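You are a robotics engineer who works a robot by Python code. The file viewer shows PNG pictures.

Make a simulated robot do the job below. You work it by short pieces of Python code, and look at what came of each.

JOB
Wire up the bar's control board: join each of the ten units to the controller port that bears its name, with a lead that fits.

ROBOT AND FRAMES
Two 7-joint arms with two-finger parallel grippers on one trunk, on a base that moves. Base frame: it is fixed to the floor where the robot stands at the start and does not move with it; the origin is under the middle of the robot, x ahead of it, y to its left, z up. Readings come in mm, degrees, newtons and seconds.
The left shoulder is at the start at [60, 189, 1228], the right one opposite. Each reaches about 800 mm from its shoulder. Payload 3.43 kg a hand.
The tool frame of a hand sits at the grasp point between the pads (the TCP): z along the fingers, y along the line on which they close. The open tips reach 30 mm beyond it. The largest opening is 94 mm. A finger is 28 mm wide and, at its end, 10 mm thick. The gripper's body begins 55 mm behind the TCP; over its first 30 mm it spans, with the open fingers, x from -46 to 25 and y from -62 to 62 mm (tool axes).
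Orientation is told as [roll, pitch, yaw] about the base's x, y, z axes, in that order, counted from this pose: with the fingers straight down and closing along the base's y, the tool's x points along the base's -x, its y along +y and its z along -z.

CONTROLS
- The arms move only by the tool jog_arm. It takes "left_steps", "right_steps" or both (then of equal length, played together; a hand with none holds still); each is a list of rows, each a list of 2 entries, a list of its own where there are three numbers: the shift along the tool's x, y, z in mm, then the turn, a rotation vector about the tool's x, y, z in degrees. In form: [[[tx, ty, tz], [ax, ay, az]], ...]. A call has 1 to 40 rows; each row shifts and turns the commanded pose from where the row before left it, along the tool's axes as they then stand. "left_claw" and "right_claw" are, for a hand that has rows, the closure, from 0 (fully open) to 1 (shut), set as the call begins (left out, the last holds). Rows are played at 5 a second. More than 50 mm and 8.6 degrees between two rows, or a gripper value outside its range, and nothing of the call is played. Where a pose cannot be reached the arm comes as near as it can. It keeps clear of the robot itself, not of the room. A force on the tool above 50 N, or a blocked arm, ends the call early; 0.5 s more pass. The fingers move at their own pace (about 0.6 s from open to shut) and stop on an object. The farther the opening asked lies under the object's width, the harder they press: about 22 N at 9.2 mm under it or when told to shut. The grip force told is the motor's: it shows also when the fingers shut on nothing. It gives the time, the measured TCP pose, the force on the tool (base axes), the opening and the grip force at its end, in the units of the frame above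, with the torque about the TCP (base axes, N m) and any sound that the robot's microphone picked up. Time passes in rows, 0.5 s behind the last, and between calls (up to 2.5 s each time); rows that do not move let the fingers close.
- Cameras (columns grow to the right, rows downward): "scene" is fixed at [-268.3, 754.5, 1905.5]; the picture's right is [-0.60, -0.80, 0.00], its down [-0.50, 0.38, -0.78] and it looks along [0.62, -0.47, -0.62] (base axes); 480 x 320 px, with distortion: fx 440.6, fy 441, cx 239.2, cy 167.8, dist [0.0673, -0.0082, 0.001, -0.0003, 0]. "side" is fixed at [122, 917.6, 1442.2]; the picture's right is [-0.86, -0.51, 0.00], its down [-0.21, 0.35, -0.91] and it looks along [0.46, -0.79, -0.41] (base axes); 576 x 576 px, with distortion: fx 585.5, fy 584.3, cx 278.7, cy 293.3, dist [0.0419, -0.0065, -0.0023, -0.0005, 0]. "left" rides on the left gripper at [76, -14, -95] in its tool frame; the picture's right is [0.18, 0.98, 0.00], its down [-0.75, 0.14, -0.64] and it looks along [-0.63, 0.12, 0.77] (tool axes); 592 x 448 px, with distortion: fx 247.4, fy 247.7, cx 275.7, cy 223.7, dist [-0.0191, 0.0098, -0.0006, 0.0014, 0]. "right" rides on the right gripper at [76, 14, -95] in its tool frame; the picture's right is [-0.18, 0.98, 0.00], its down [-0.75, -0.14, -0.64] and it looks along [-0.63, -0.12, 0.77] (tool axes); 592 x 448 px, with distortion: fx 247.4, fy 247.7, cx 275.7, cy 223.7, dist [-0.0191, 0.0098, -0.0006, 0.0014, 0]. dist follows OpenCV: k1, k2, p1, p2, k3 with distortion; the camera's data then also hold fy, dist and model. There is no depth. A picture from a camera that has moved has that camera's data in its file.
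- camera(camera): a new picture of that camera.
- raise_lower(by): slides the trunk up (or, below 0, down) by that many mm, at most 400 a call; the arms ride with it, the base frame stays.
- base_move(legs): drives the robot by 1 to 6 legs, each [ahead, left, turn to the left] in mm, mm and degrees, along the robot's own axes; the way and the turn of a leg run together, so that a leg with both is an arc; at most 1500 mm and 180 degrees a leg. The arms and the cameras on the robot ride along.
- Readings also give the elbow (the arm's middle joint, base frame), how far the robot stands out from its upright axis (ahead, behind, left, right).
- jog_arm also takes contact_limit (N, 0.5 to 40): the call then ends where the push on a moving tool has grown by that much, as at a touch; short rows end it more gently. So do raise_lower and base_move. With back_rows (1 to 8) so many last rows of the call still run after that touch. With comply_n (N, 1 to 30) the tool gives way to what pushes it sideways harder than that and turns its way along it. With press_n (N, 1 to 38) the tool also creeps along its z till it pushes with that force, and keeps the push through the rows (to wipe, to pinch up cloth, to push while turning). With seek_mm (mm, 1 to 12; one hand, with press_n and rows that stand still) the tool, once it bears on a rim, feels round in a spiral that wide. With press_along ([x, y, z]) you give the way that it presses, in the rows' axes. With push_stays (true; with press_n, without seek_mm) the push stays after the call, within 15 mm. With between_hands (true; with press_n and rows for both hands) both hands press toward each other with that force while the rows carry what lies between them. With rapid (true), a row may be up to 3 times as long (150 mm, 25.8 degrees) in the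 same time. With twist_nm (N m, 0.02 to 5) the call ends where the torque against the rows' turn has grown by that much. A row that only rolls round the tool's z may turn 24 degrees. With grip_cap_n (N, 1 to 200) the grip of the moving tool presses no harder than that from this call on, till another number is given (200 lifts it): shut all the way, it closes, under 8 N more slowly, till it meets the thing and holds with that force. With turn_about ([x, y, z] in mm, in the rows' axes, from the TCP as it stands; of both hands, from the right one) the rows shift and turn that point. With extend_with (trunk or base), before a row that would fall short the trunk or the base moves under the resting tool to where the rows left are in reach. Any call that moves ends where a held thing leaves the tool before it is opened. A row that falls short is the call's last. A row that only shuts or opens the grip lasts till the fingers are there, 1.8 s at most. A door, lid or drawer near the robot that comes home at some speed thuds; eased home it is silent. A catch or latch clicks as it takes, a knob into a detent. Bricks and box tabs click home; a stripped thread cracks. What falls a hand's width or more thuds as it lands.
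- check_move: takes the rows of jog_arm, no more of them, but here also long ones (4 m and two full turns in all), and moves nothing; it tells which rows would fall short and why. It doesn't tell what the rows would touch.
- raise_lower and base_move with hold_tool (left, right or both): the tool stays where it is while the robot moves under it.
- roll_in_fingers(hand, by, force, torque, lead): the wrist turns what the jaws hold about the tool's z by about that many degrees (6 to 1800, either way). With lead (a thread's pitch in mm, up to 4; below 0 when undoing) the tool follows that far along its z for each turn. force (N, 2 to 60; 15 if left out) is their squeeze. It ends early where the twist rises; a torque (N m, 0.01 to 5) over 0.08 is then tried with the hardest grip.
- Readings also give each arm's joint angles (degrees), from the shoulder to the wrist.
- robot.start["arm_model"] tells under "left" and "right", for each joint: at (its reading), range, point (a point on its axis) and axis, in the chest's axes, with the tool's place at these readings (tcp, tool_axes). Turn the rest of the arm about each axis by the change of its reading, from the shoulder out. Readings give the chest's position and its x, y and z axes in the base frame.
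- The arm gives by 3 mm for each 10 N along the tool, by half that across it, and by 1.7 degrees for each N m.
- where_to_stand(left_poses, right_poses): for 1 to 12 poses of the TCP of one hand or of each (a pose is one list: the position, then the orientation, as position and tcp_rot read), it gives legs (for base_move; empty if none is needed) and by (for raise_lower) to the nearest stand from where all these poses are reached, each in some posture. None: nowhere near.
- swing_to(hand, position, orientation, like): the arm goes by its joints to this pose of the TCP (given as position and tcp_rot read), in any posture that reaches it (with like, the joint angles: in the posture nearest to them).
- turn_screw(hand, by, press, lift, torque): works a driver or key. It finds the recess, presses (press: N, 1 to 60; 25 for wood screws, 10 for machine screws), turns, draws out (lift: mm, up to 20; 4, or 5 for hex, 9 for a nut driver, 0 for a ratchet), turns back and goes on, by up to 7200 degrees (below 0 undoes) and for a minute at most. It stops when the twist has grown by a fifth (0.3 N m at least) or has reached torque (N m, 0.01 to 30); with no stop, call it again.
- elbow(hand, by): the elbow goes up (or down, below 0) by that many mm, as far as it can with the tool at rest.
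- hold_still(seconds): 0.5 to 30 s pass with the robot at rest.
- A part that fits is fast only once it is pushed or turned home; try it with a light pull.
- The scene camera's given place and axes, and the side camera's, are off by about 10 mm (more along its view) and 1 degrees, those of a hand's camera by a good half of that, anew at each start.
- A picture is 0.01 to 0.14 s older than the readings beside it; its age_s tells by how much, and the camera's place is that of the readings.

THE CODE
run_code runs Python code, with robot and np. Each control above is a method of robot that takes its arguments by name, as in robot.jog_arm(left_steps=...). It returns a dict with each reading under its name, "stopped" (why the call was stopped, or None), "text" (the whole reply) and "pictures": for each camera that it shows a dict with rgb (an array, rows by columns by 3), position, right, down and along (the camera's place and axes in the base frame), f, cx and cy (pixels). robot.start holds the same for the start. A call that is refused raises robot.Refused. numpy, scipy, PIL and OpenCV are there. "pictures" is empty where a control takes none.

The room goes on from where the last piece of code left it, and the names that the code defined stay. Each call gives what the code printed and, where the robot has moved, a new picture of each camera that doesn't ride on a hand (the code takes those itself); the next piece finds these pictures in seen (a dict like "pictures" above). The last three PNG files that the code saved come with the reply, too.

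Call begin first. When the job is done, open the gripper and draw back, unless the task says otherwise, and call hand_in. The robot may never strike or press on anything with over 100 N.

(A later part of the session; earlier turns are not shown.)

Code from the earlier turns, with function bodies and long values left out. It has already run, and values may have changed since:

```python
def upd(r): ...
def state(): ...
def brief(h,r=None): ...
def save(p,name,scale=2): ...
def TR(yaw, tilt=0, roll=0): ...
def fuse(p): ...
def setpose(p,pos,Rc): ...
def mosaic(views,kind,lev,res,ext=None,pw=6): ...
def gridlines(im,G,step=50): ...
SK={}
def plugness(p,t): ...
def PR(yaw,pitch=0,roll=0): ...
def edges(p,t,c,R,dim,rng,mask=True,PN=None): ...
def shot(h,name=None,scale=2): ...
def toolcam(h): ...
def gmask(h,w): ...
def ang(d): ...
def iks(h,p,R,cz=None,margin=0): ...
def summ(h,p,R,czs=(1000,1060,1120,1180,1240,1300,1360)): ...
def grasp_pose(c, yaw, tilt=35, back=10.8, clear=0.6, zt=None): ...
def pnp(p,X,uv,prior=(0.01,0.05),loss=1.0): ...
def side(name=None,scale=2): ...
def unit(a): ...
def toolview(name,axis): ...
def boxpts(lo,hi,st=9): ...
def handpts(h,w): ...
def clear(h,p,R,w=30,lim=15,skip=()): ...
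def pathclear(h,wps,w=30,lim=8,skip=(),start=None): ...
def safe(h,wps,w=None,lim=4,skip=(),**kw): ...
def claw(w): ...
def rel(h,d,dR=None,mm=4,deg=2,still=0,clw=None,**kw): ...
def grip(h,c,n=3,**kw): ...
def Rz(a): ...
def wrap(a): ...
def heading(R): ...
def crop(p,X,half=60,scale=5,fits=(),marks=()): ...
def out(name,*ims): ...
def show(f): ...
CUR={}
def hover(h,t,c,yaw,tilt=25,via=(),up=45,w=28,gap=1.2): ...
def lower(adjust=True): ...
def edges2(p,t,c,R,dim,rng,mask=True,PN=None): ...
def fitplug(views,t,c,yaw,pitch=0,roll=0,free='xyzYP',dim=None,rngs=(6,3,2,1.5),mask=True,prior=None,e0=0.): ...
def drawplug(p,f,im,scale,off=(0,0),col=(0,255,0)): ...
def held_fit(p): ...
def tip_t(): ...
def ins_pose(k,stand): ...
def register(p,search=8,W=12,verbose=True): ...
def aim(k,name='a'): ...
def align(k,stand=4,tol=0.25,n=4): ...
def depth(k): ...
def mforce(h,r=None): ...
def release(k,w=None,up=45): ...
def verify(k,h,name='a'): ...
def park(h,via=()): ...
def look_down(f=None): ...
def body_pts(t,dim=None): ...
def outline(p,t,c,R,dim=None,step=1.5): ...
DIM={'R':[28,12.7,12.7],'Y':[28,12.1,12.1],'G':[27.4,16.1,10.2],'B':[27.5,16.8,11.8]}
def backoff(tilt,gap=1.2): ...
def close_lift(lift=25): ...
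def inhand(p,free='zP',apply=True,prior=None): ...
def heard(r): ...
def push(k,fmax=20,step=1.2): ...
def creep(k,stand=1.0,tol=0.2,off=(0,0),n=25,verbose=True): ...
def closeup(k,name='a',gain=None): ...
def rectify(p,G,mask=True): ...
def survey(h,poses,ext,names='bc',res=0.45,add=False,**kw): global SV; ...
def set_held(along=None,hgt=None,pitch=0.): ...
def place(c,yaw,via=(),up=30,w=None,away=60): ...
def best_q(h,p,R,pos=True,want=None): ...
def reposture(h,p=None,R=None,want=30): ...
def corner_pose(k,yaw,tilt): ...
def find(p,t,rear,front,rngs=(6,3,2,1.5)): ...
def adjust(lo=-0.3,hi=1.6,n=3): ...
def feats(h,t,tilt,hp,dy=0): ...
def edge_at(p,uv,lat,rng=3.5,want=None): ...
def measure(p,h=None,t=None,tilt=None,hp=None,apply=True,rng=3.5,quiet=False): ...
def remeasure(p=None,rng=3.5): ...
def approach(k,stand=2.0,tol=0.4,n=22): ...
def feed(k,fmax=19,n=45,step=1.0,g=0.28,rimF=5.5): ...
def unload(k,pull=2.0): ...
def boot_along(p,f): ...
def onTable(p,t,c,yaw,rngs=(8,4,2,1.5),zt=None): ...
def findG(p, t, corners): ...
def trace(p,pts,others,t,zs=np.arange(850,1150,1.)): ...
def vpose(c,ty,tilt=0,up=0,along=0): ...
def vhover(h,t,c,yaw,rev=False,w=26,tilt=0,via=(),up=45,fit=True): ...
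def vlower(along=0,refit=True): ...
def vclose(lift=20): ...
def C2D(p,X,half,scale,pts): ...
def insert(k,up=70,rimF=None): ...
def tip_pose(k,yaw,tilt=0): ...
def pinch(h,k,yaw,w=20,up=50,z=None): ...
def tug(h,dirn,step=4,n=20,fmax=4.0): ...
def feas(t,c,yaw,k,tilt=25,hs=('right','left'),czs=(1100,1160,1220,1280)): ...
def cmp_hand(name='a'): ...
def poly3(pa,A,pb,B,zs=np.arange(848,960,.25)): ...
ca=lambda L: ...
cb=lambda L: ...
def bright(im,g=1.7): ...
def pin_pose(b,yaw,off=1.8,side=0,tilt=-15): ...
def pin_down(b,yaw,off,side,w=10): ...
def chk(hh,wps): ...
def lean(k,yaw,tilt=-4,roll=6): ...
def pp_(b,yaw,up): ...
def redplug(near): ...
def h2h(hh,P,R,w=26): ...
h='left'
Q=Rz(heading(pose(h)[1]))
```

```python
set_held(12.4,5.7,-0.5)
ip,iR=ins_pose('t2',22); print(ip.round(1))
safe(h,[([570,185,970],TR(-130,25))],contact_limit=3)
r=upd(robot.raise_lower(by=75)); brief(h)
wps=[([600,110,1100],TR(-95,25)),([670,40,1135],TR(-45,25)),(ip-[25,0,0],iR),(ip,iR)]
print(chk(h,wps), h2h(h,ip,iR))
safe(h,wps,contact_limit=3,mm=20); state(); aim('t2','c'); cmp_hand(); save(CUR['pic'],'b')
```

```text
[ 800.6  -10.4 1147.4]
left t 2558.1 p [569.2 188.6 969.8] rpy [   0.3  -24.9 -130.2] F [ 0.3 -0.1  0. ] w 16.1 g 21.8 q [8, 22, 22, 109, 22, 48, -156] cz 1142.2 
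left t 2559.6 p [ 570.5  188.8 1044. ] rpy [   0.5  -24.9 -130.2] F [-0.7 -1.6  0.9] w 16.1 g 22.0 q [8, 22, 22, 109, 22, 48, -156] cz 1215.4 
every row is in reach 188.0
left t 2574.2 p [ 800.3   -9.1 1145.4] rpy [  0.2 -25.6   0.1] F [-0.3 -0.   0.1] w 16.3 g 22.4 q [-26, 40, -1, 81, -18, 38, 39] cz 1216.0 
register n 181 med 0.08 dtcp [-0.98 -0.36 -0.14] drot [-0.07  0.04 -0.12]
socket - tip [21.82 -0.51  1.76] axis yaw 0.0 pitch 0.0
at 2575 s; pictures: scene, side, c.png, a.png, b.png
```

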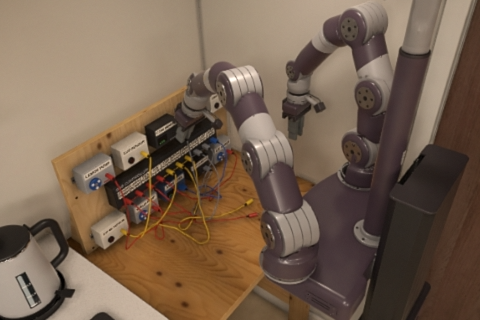

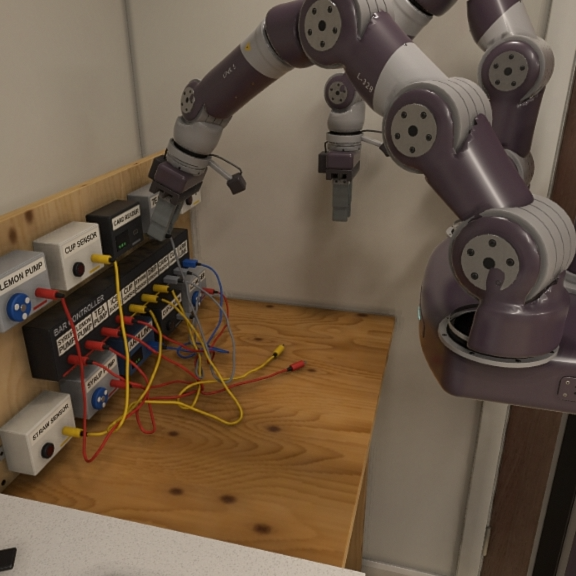

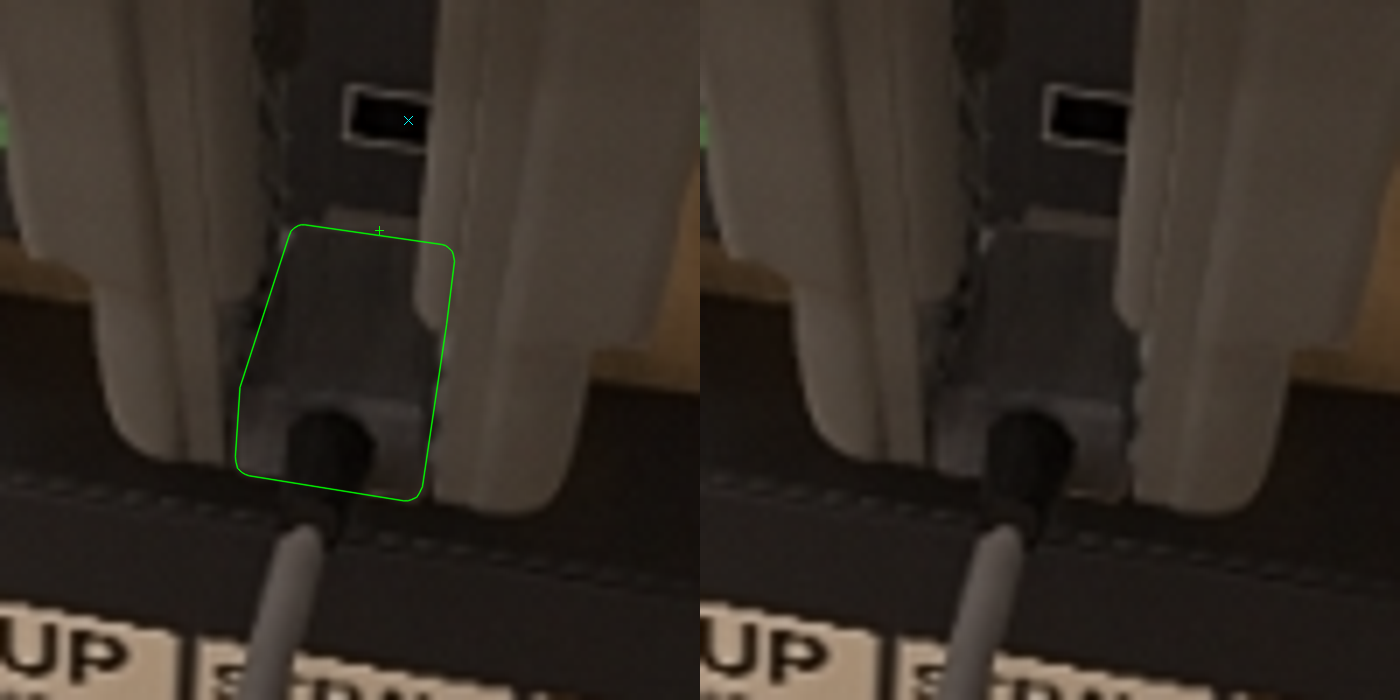

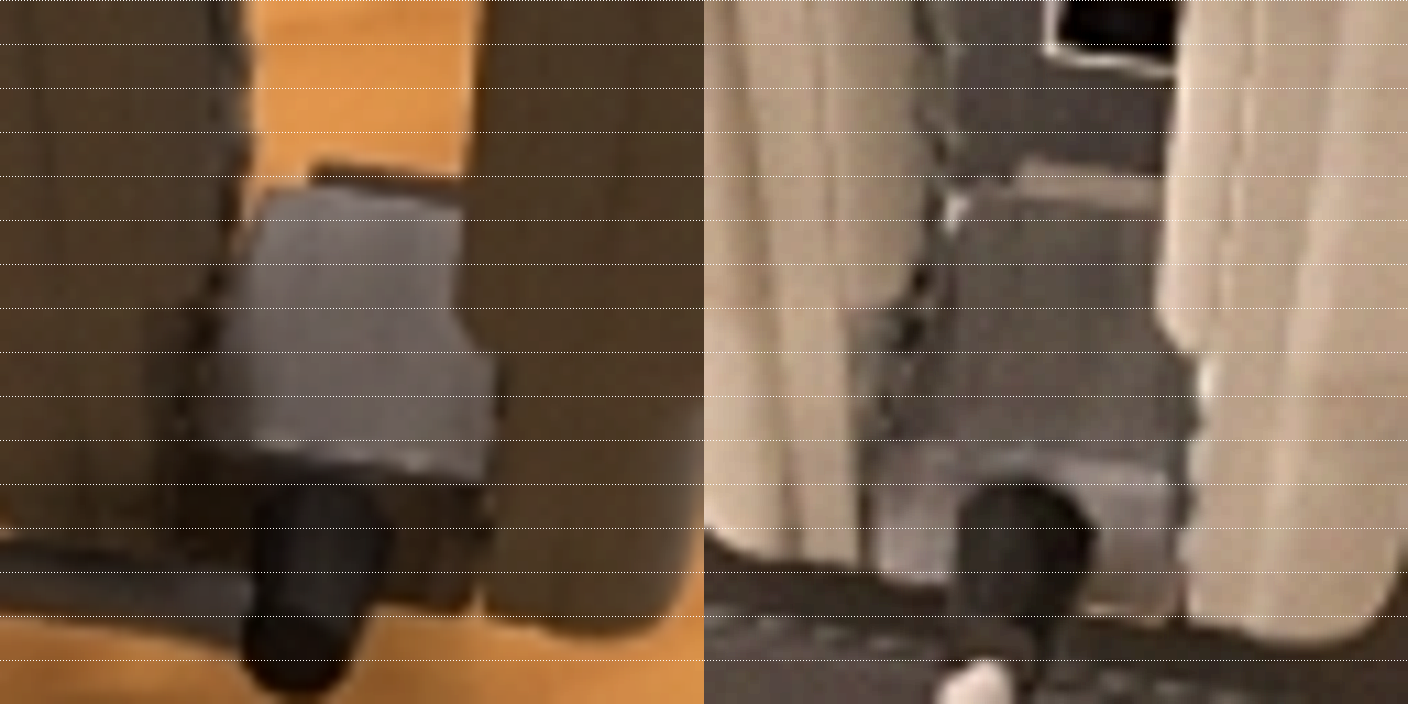

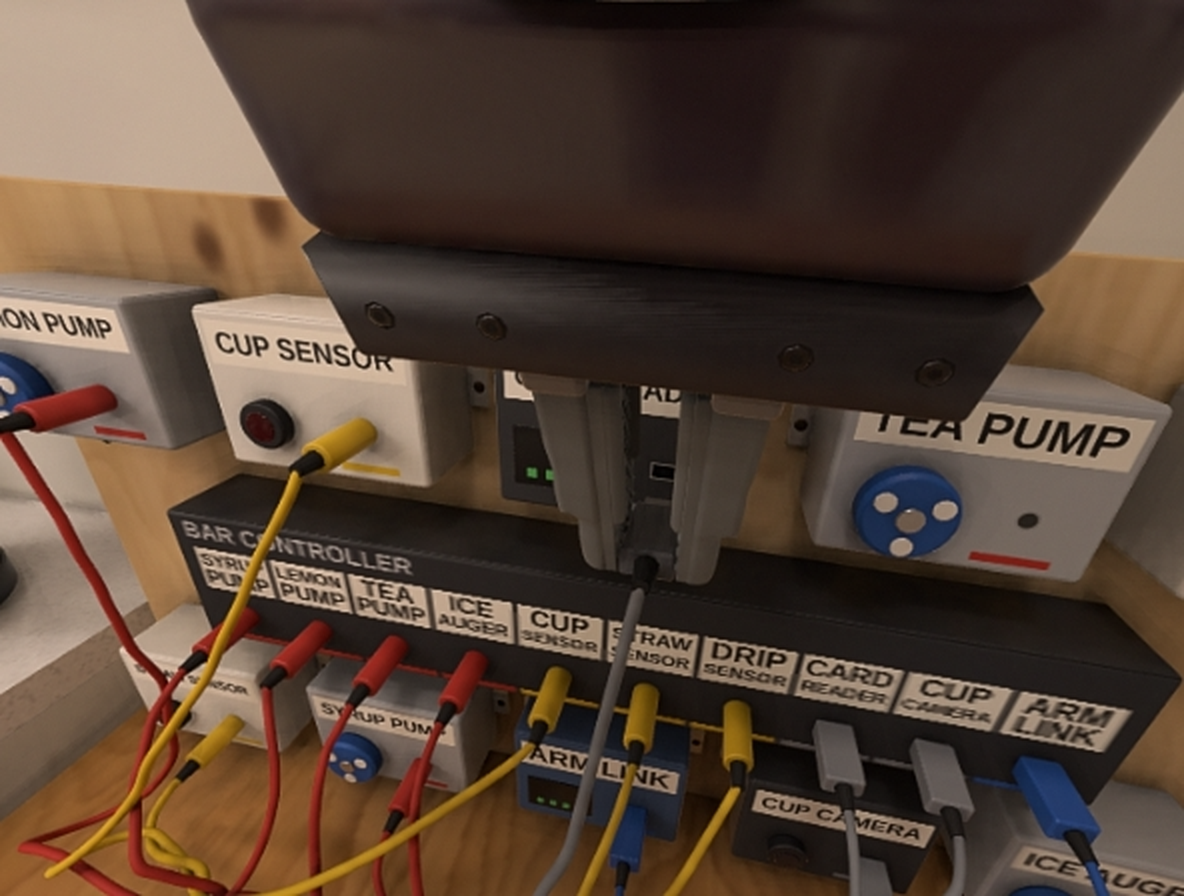

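```python
approach('t2',stand=3.0); closeup('t2','c')
```

```text
approach [[21.8, -0.5, 1.8], [11.0, 0.2, 0.6], [8.4, 0.1, -0.2], [5.4, -0.1, -0.7], [4.1, -0.6, -0.6], [3.6, -0.4, 0.5], [2.7, 0.6, -1.3], [2.9, -0.2, 1.0], [2.2, 0.1, -0.1]] rot err 0.1
at 2582 s; pictures: scene, side, c.png
```

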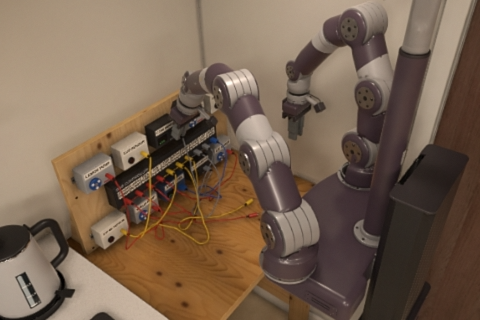

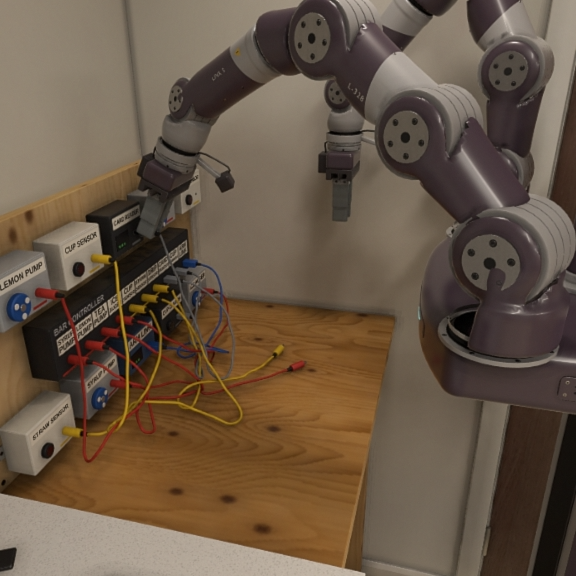

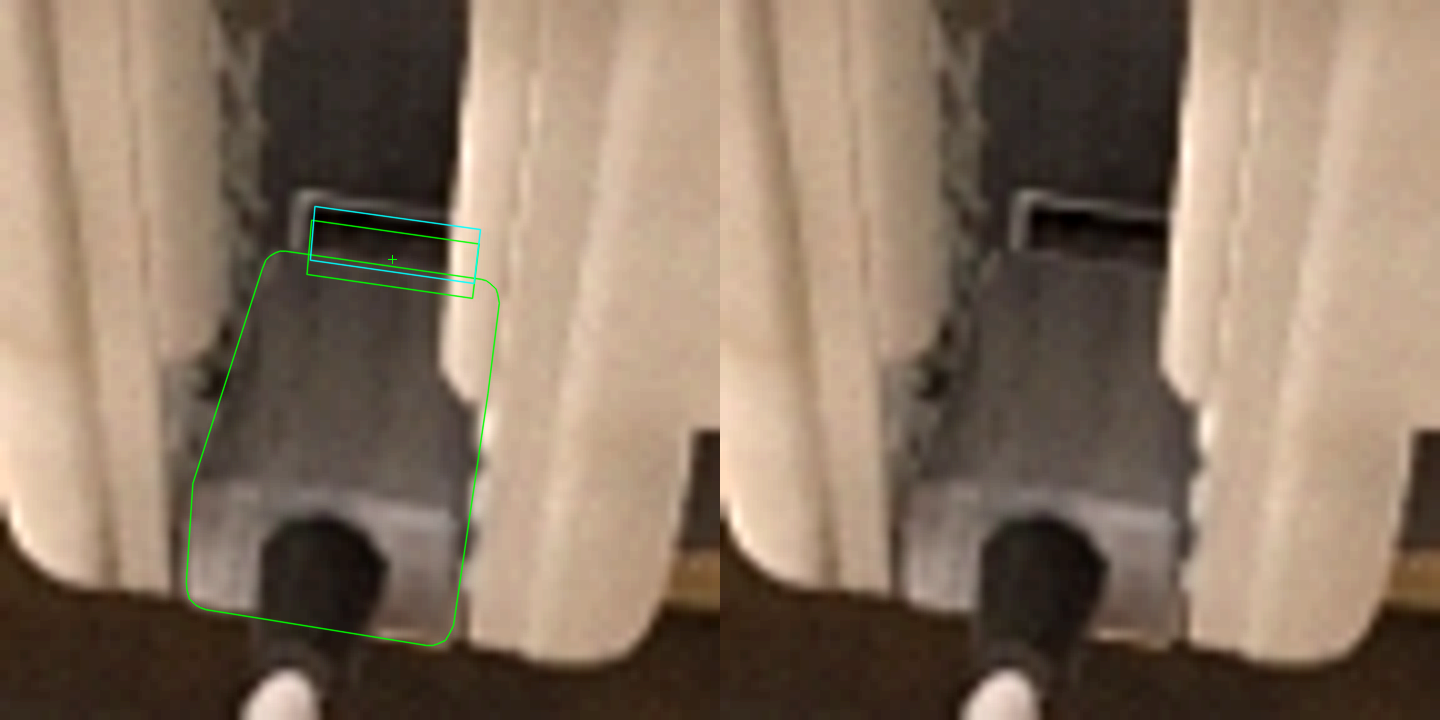

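```python
set_held(12.4,5.5,-0.6)
res=feed('t2',rimF=8.5); print(res); brief(h); closeup('t2','c')
```

```text
[0,0,0][-1.8,-0.2,0.0] [-1,0,2][-1.3,-0.3,-0.0] [-1,0,1][-1.2,-0.4,0.0] [-3,0,0][-0.6,-0.1,0.1] [-4,0,1][0.3,0.0,0.1] [-5,1,0][0.5,0.1,0.1] [-7,1,-1][1.3,0.2,0.1] [-7,1,0][1.6,0.3,0.1] [-9,0,0][2.1,0.3,0.1] [-9,1,1][2.4,0.3,0.1] [-11,0,0][2.8,0.3,0.1] [-12,1,0][3.3,0.2,0.1] [-9,1,0][6.4,0.3,0.1]SNAP [-9,0,0][7.2,0.3,0.0] [-12,0,0][7.2,0.3,0.0] [-12,0,-2][7.2,0.2,0.0] [-15,0,-1][7.3,0.2,0.0]
['heard: snap']
snap
left t 2597.5 p [ 829.8  -10.3 1147.7] rpy [  0.3 -24.4   0. ] F [-14.4  -0.3  -0.5] w 16.0 g 22.0 q [-25, 48, -4, 69, -14, 45, 33] cz 1216.2
at 2598 s; pictures: scene, side, c.png
```

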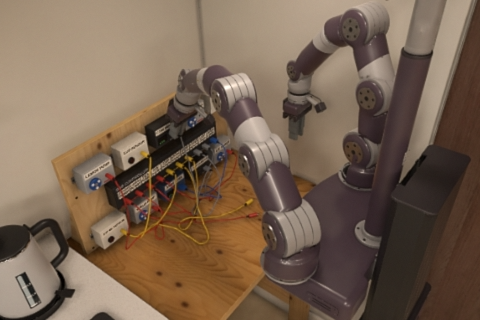

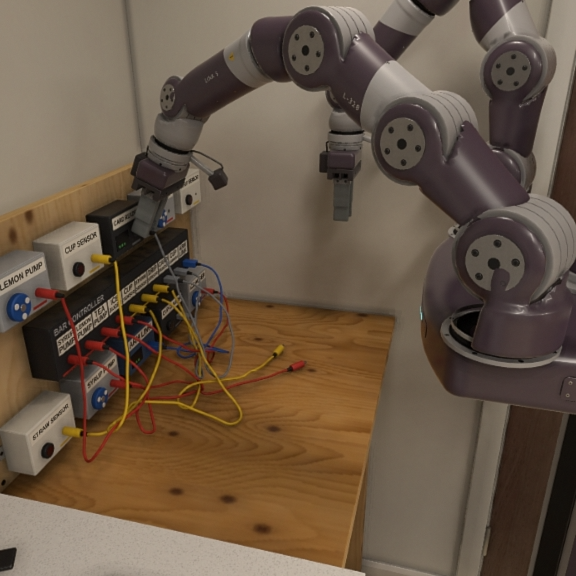

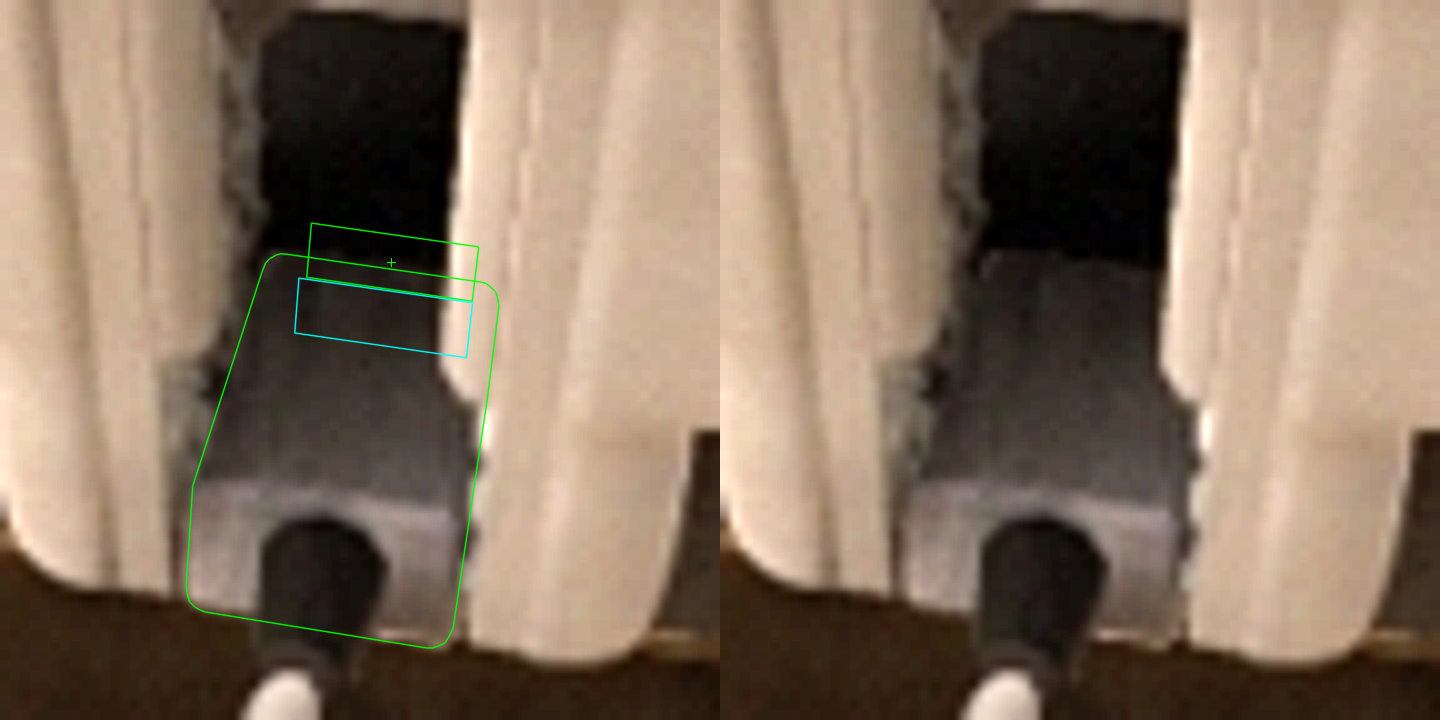

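```python
unload('t2'); p=release('t2',up=50)
cs=[SK[k]-[13.8,0,0] for k in('t2','c7','c8')]
fs=[dict(t='G',c=c_,yaw=0,pitch=0,roll=0,dim=DIM['G']) for c_ in cs]
out('a',bright(crop(p,cs[0],35,10,[fs[0]]),1.8),bright(crop(p,cs[0],35,10),1.8))
```

```text
pull test [ 5.3 -0.2 -0.2] depth [7.23 0.22 0.09] was [7.25 0.25 0.02] []
left t 2604.6 p [ 831.7  -11.5 1148.4] rpy [  0.1 -25.5  -0.1] F [ 0.2  0.5 -0.1] w 25.9 g 0.2 q [-25, 46, -3, 72, -16, 43, 35] cz 1215.5 
left t 2608.4 p [ 791.8  -13.6 1197.8] rpy [  0.1 -25.5  -0.2] F [-0.   0.3  0.1] w 25.9 g 0.0 q [-27, 37, -3, 79, -16, 46, 36] cz 1215.5 
register n 146 med 0.09 dtcp [-0.77  0.49 -0.36] drot [0.05 0.03 0.01]
seat gap None
at 2609 s; pictures: scene, side, b.png, a.png
```

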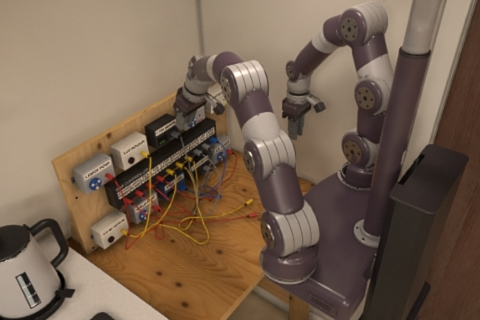

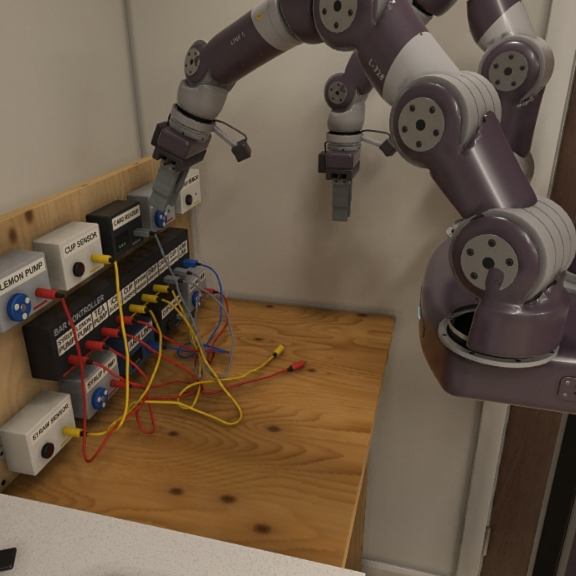

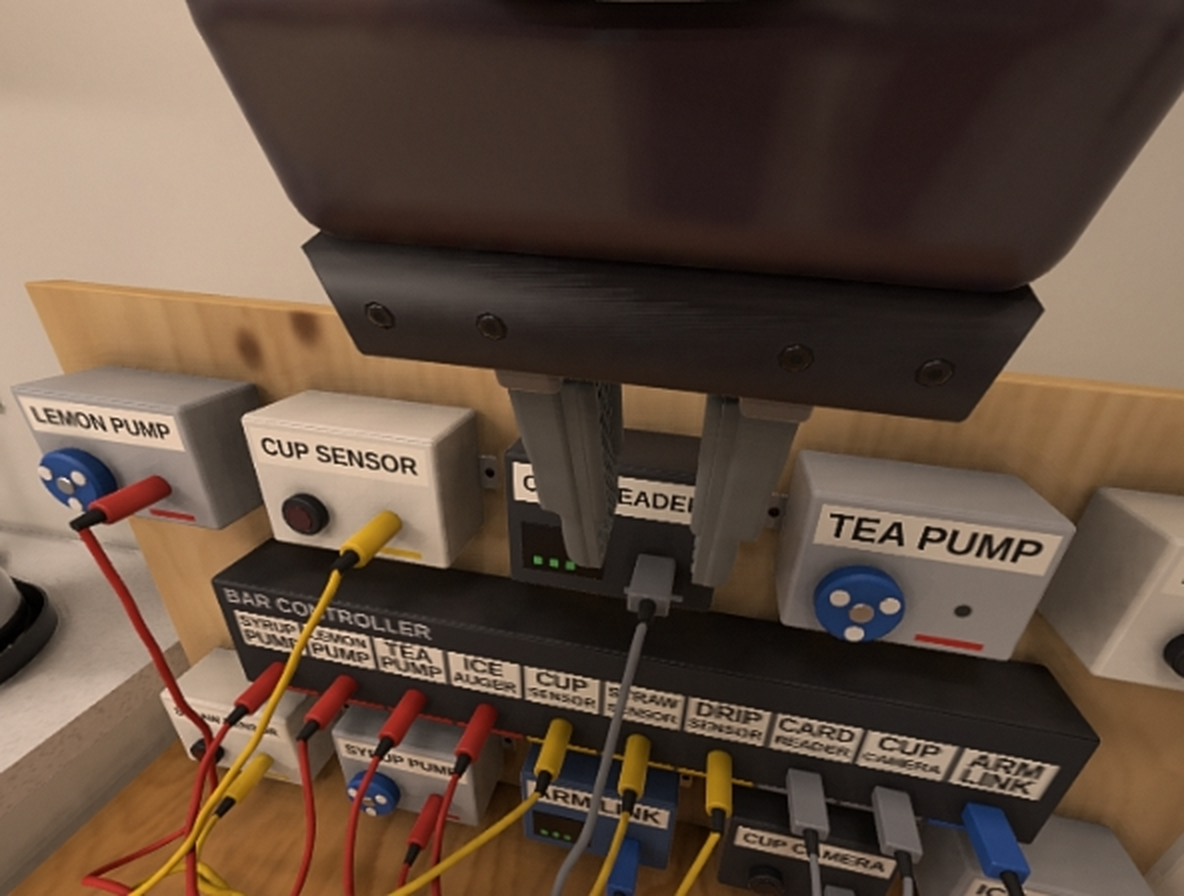

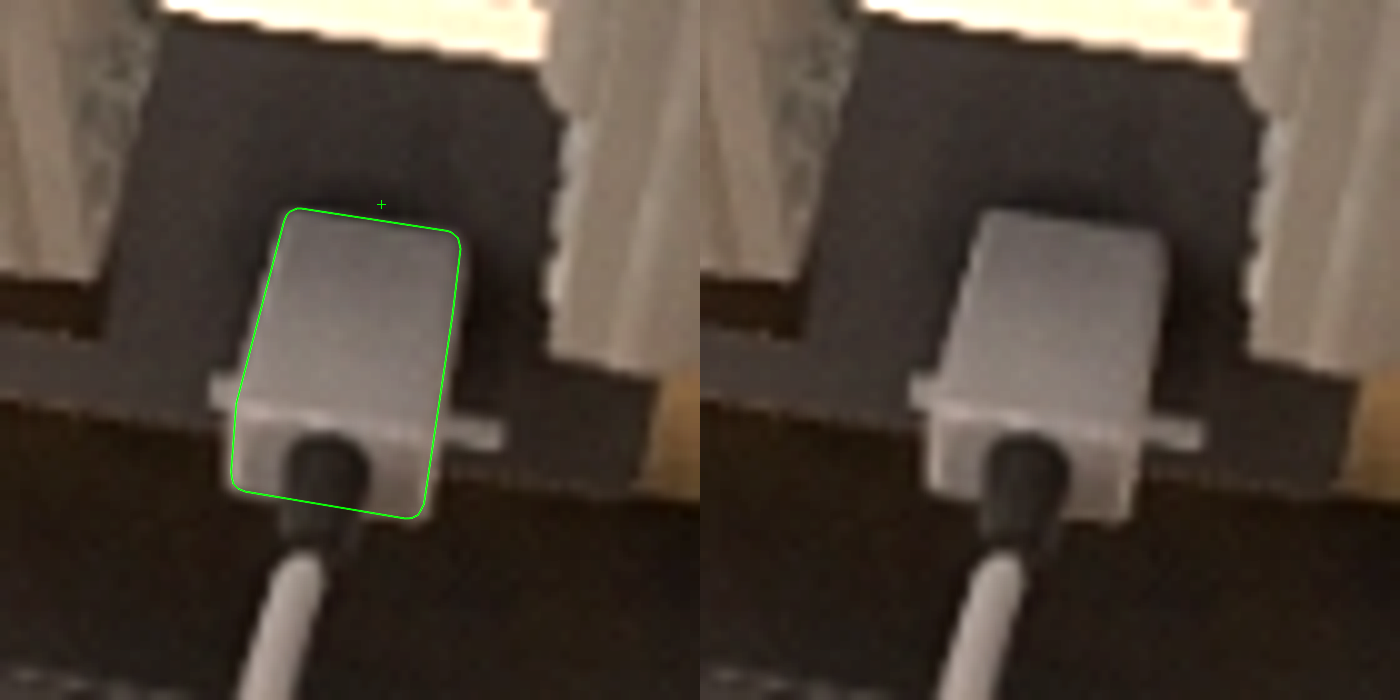

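```python
safe(h,[([670,10,1190],TR(0,15))],contact_limit=3,mm=25,quiet=True)
r=upd(robot.raise_lower(by=-60)); brief(h)
survey(h,[([660,60,1030],TR(0,10)),([640,-60,1030],TR(0,5))],(540,860,-200,220),names='cb',res=0.35)
```

```text
left t 2615.7 p [ 666.8   11.3 1130. ] rpy [  0.2 -15.1   0.1] F [-0.6 -0.3 -0.8] w 25.9 g 0.1 q [-30, 18, 2, 102, -11, 45, 37] cz 1157.4 
[1001, 1002]
left t 2619.3 p [ 642.5  -60.3 1031.7] rpy [-0.  -4.7 -0.3] F [-0.7  0.5  0.4] w 94.0 g 0.0 q [-37, 32, 6, 94, -4, 44, 40] cz 1155.5
at 2619 s; pictures: scene, side, c.png, b.png, a.png
```

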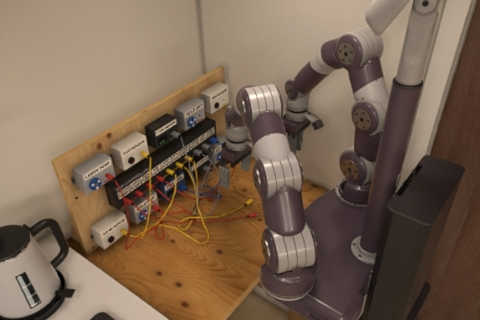

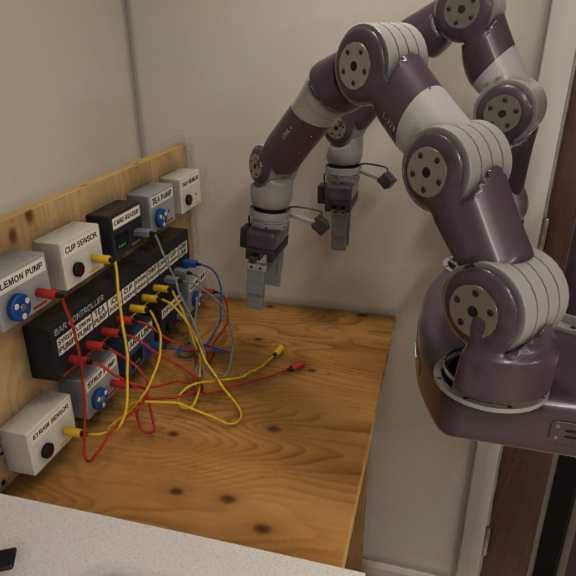

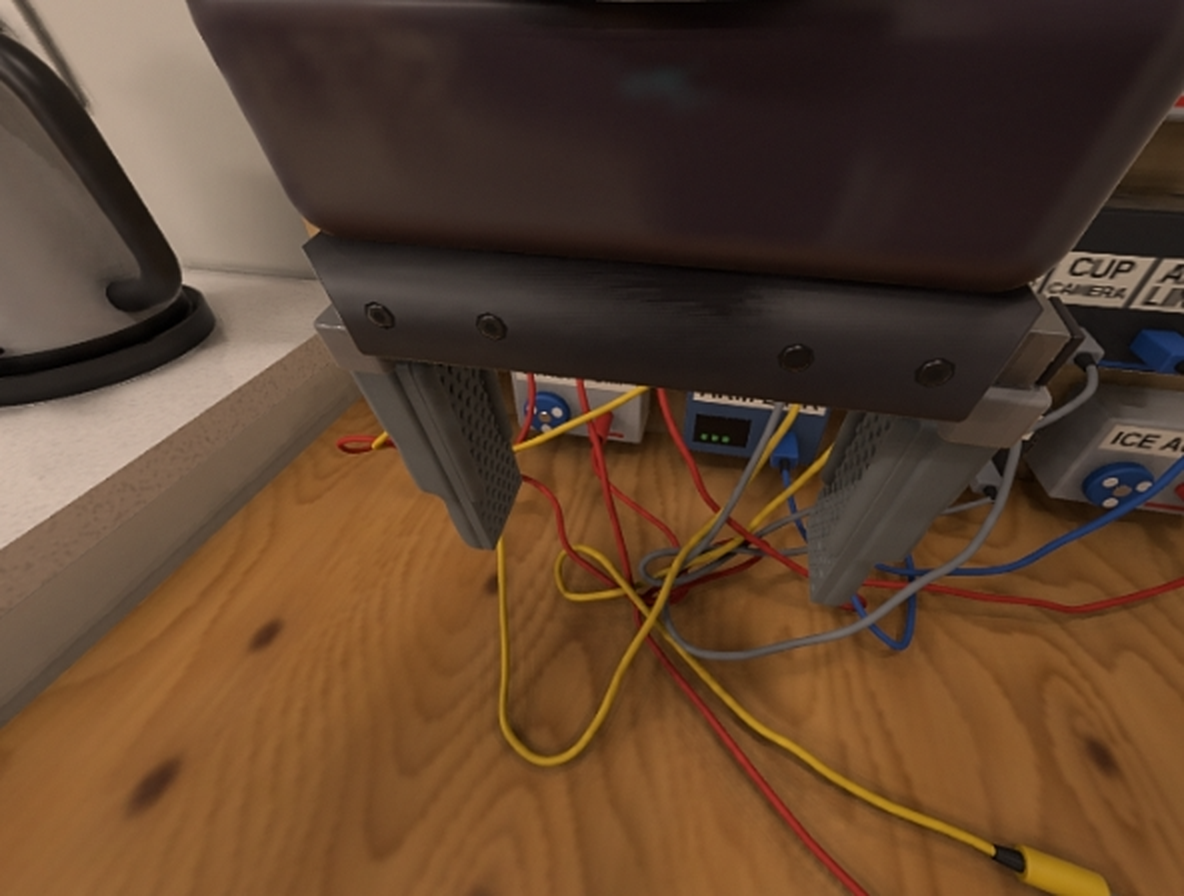

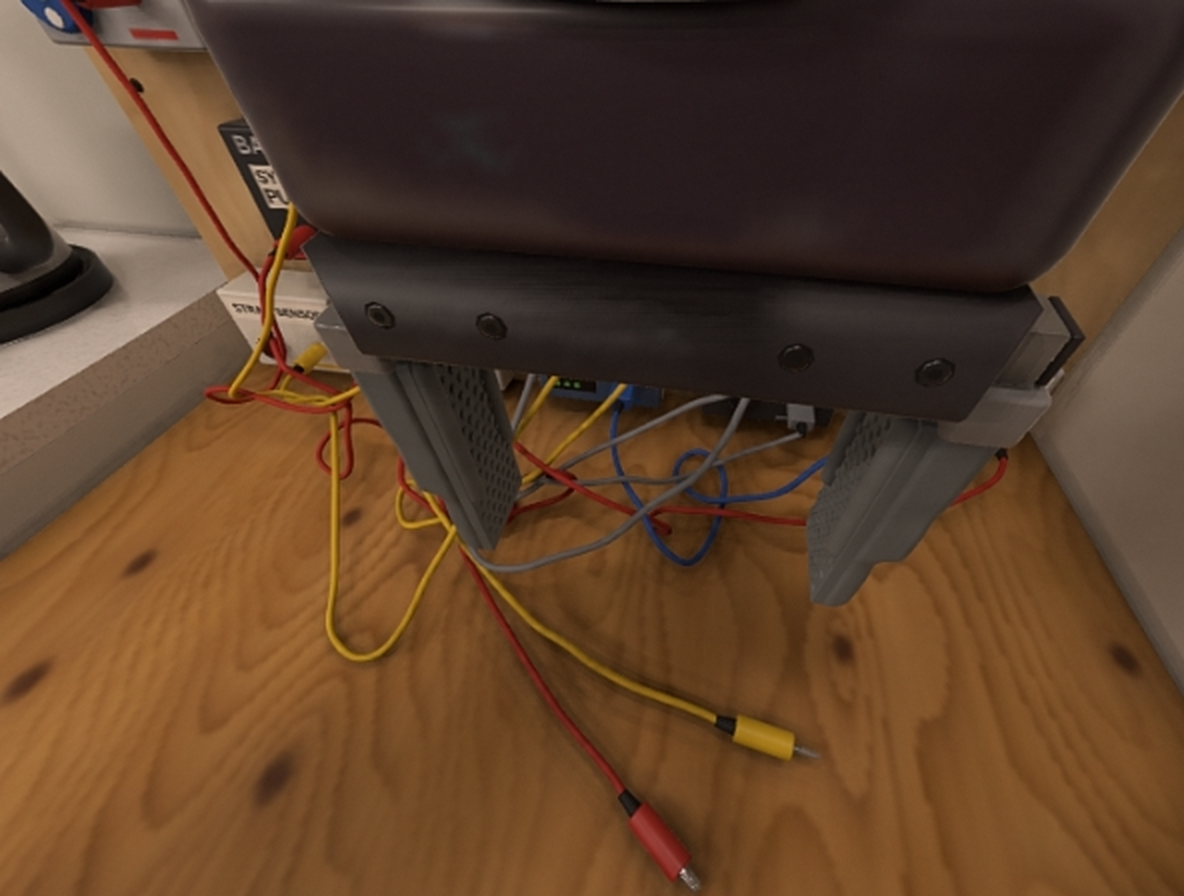

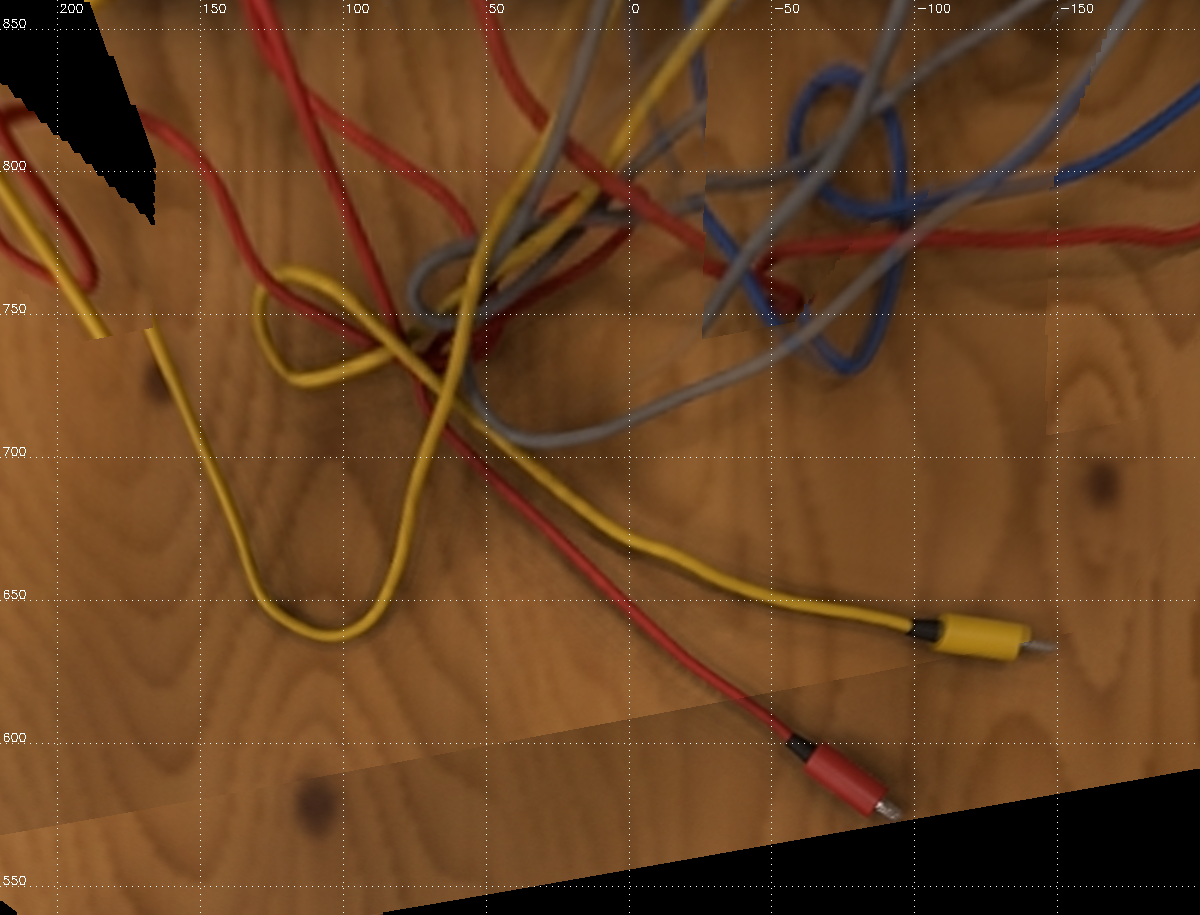

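```python
K=np.array([755,50,870.]); KV=[]
for P,R in (([680,60,985],TR(0,5)),([690,130,985],TR(-50,5)),([690,0,985],TR(45,5))):
    safe(h,[(P,R)],contact_limit=3,quiet=True,mm=20); state(); KV.append(shot(h))
for n,p in zip('cba',KV): out(n,bright(crop(p,K,110,6),1.3))
```

```text
at 2635 s; pictures: scene, side, c.png, b.png, a.png
```

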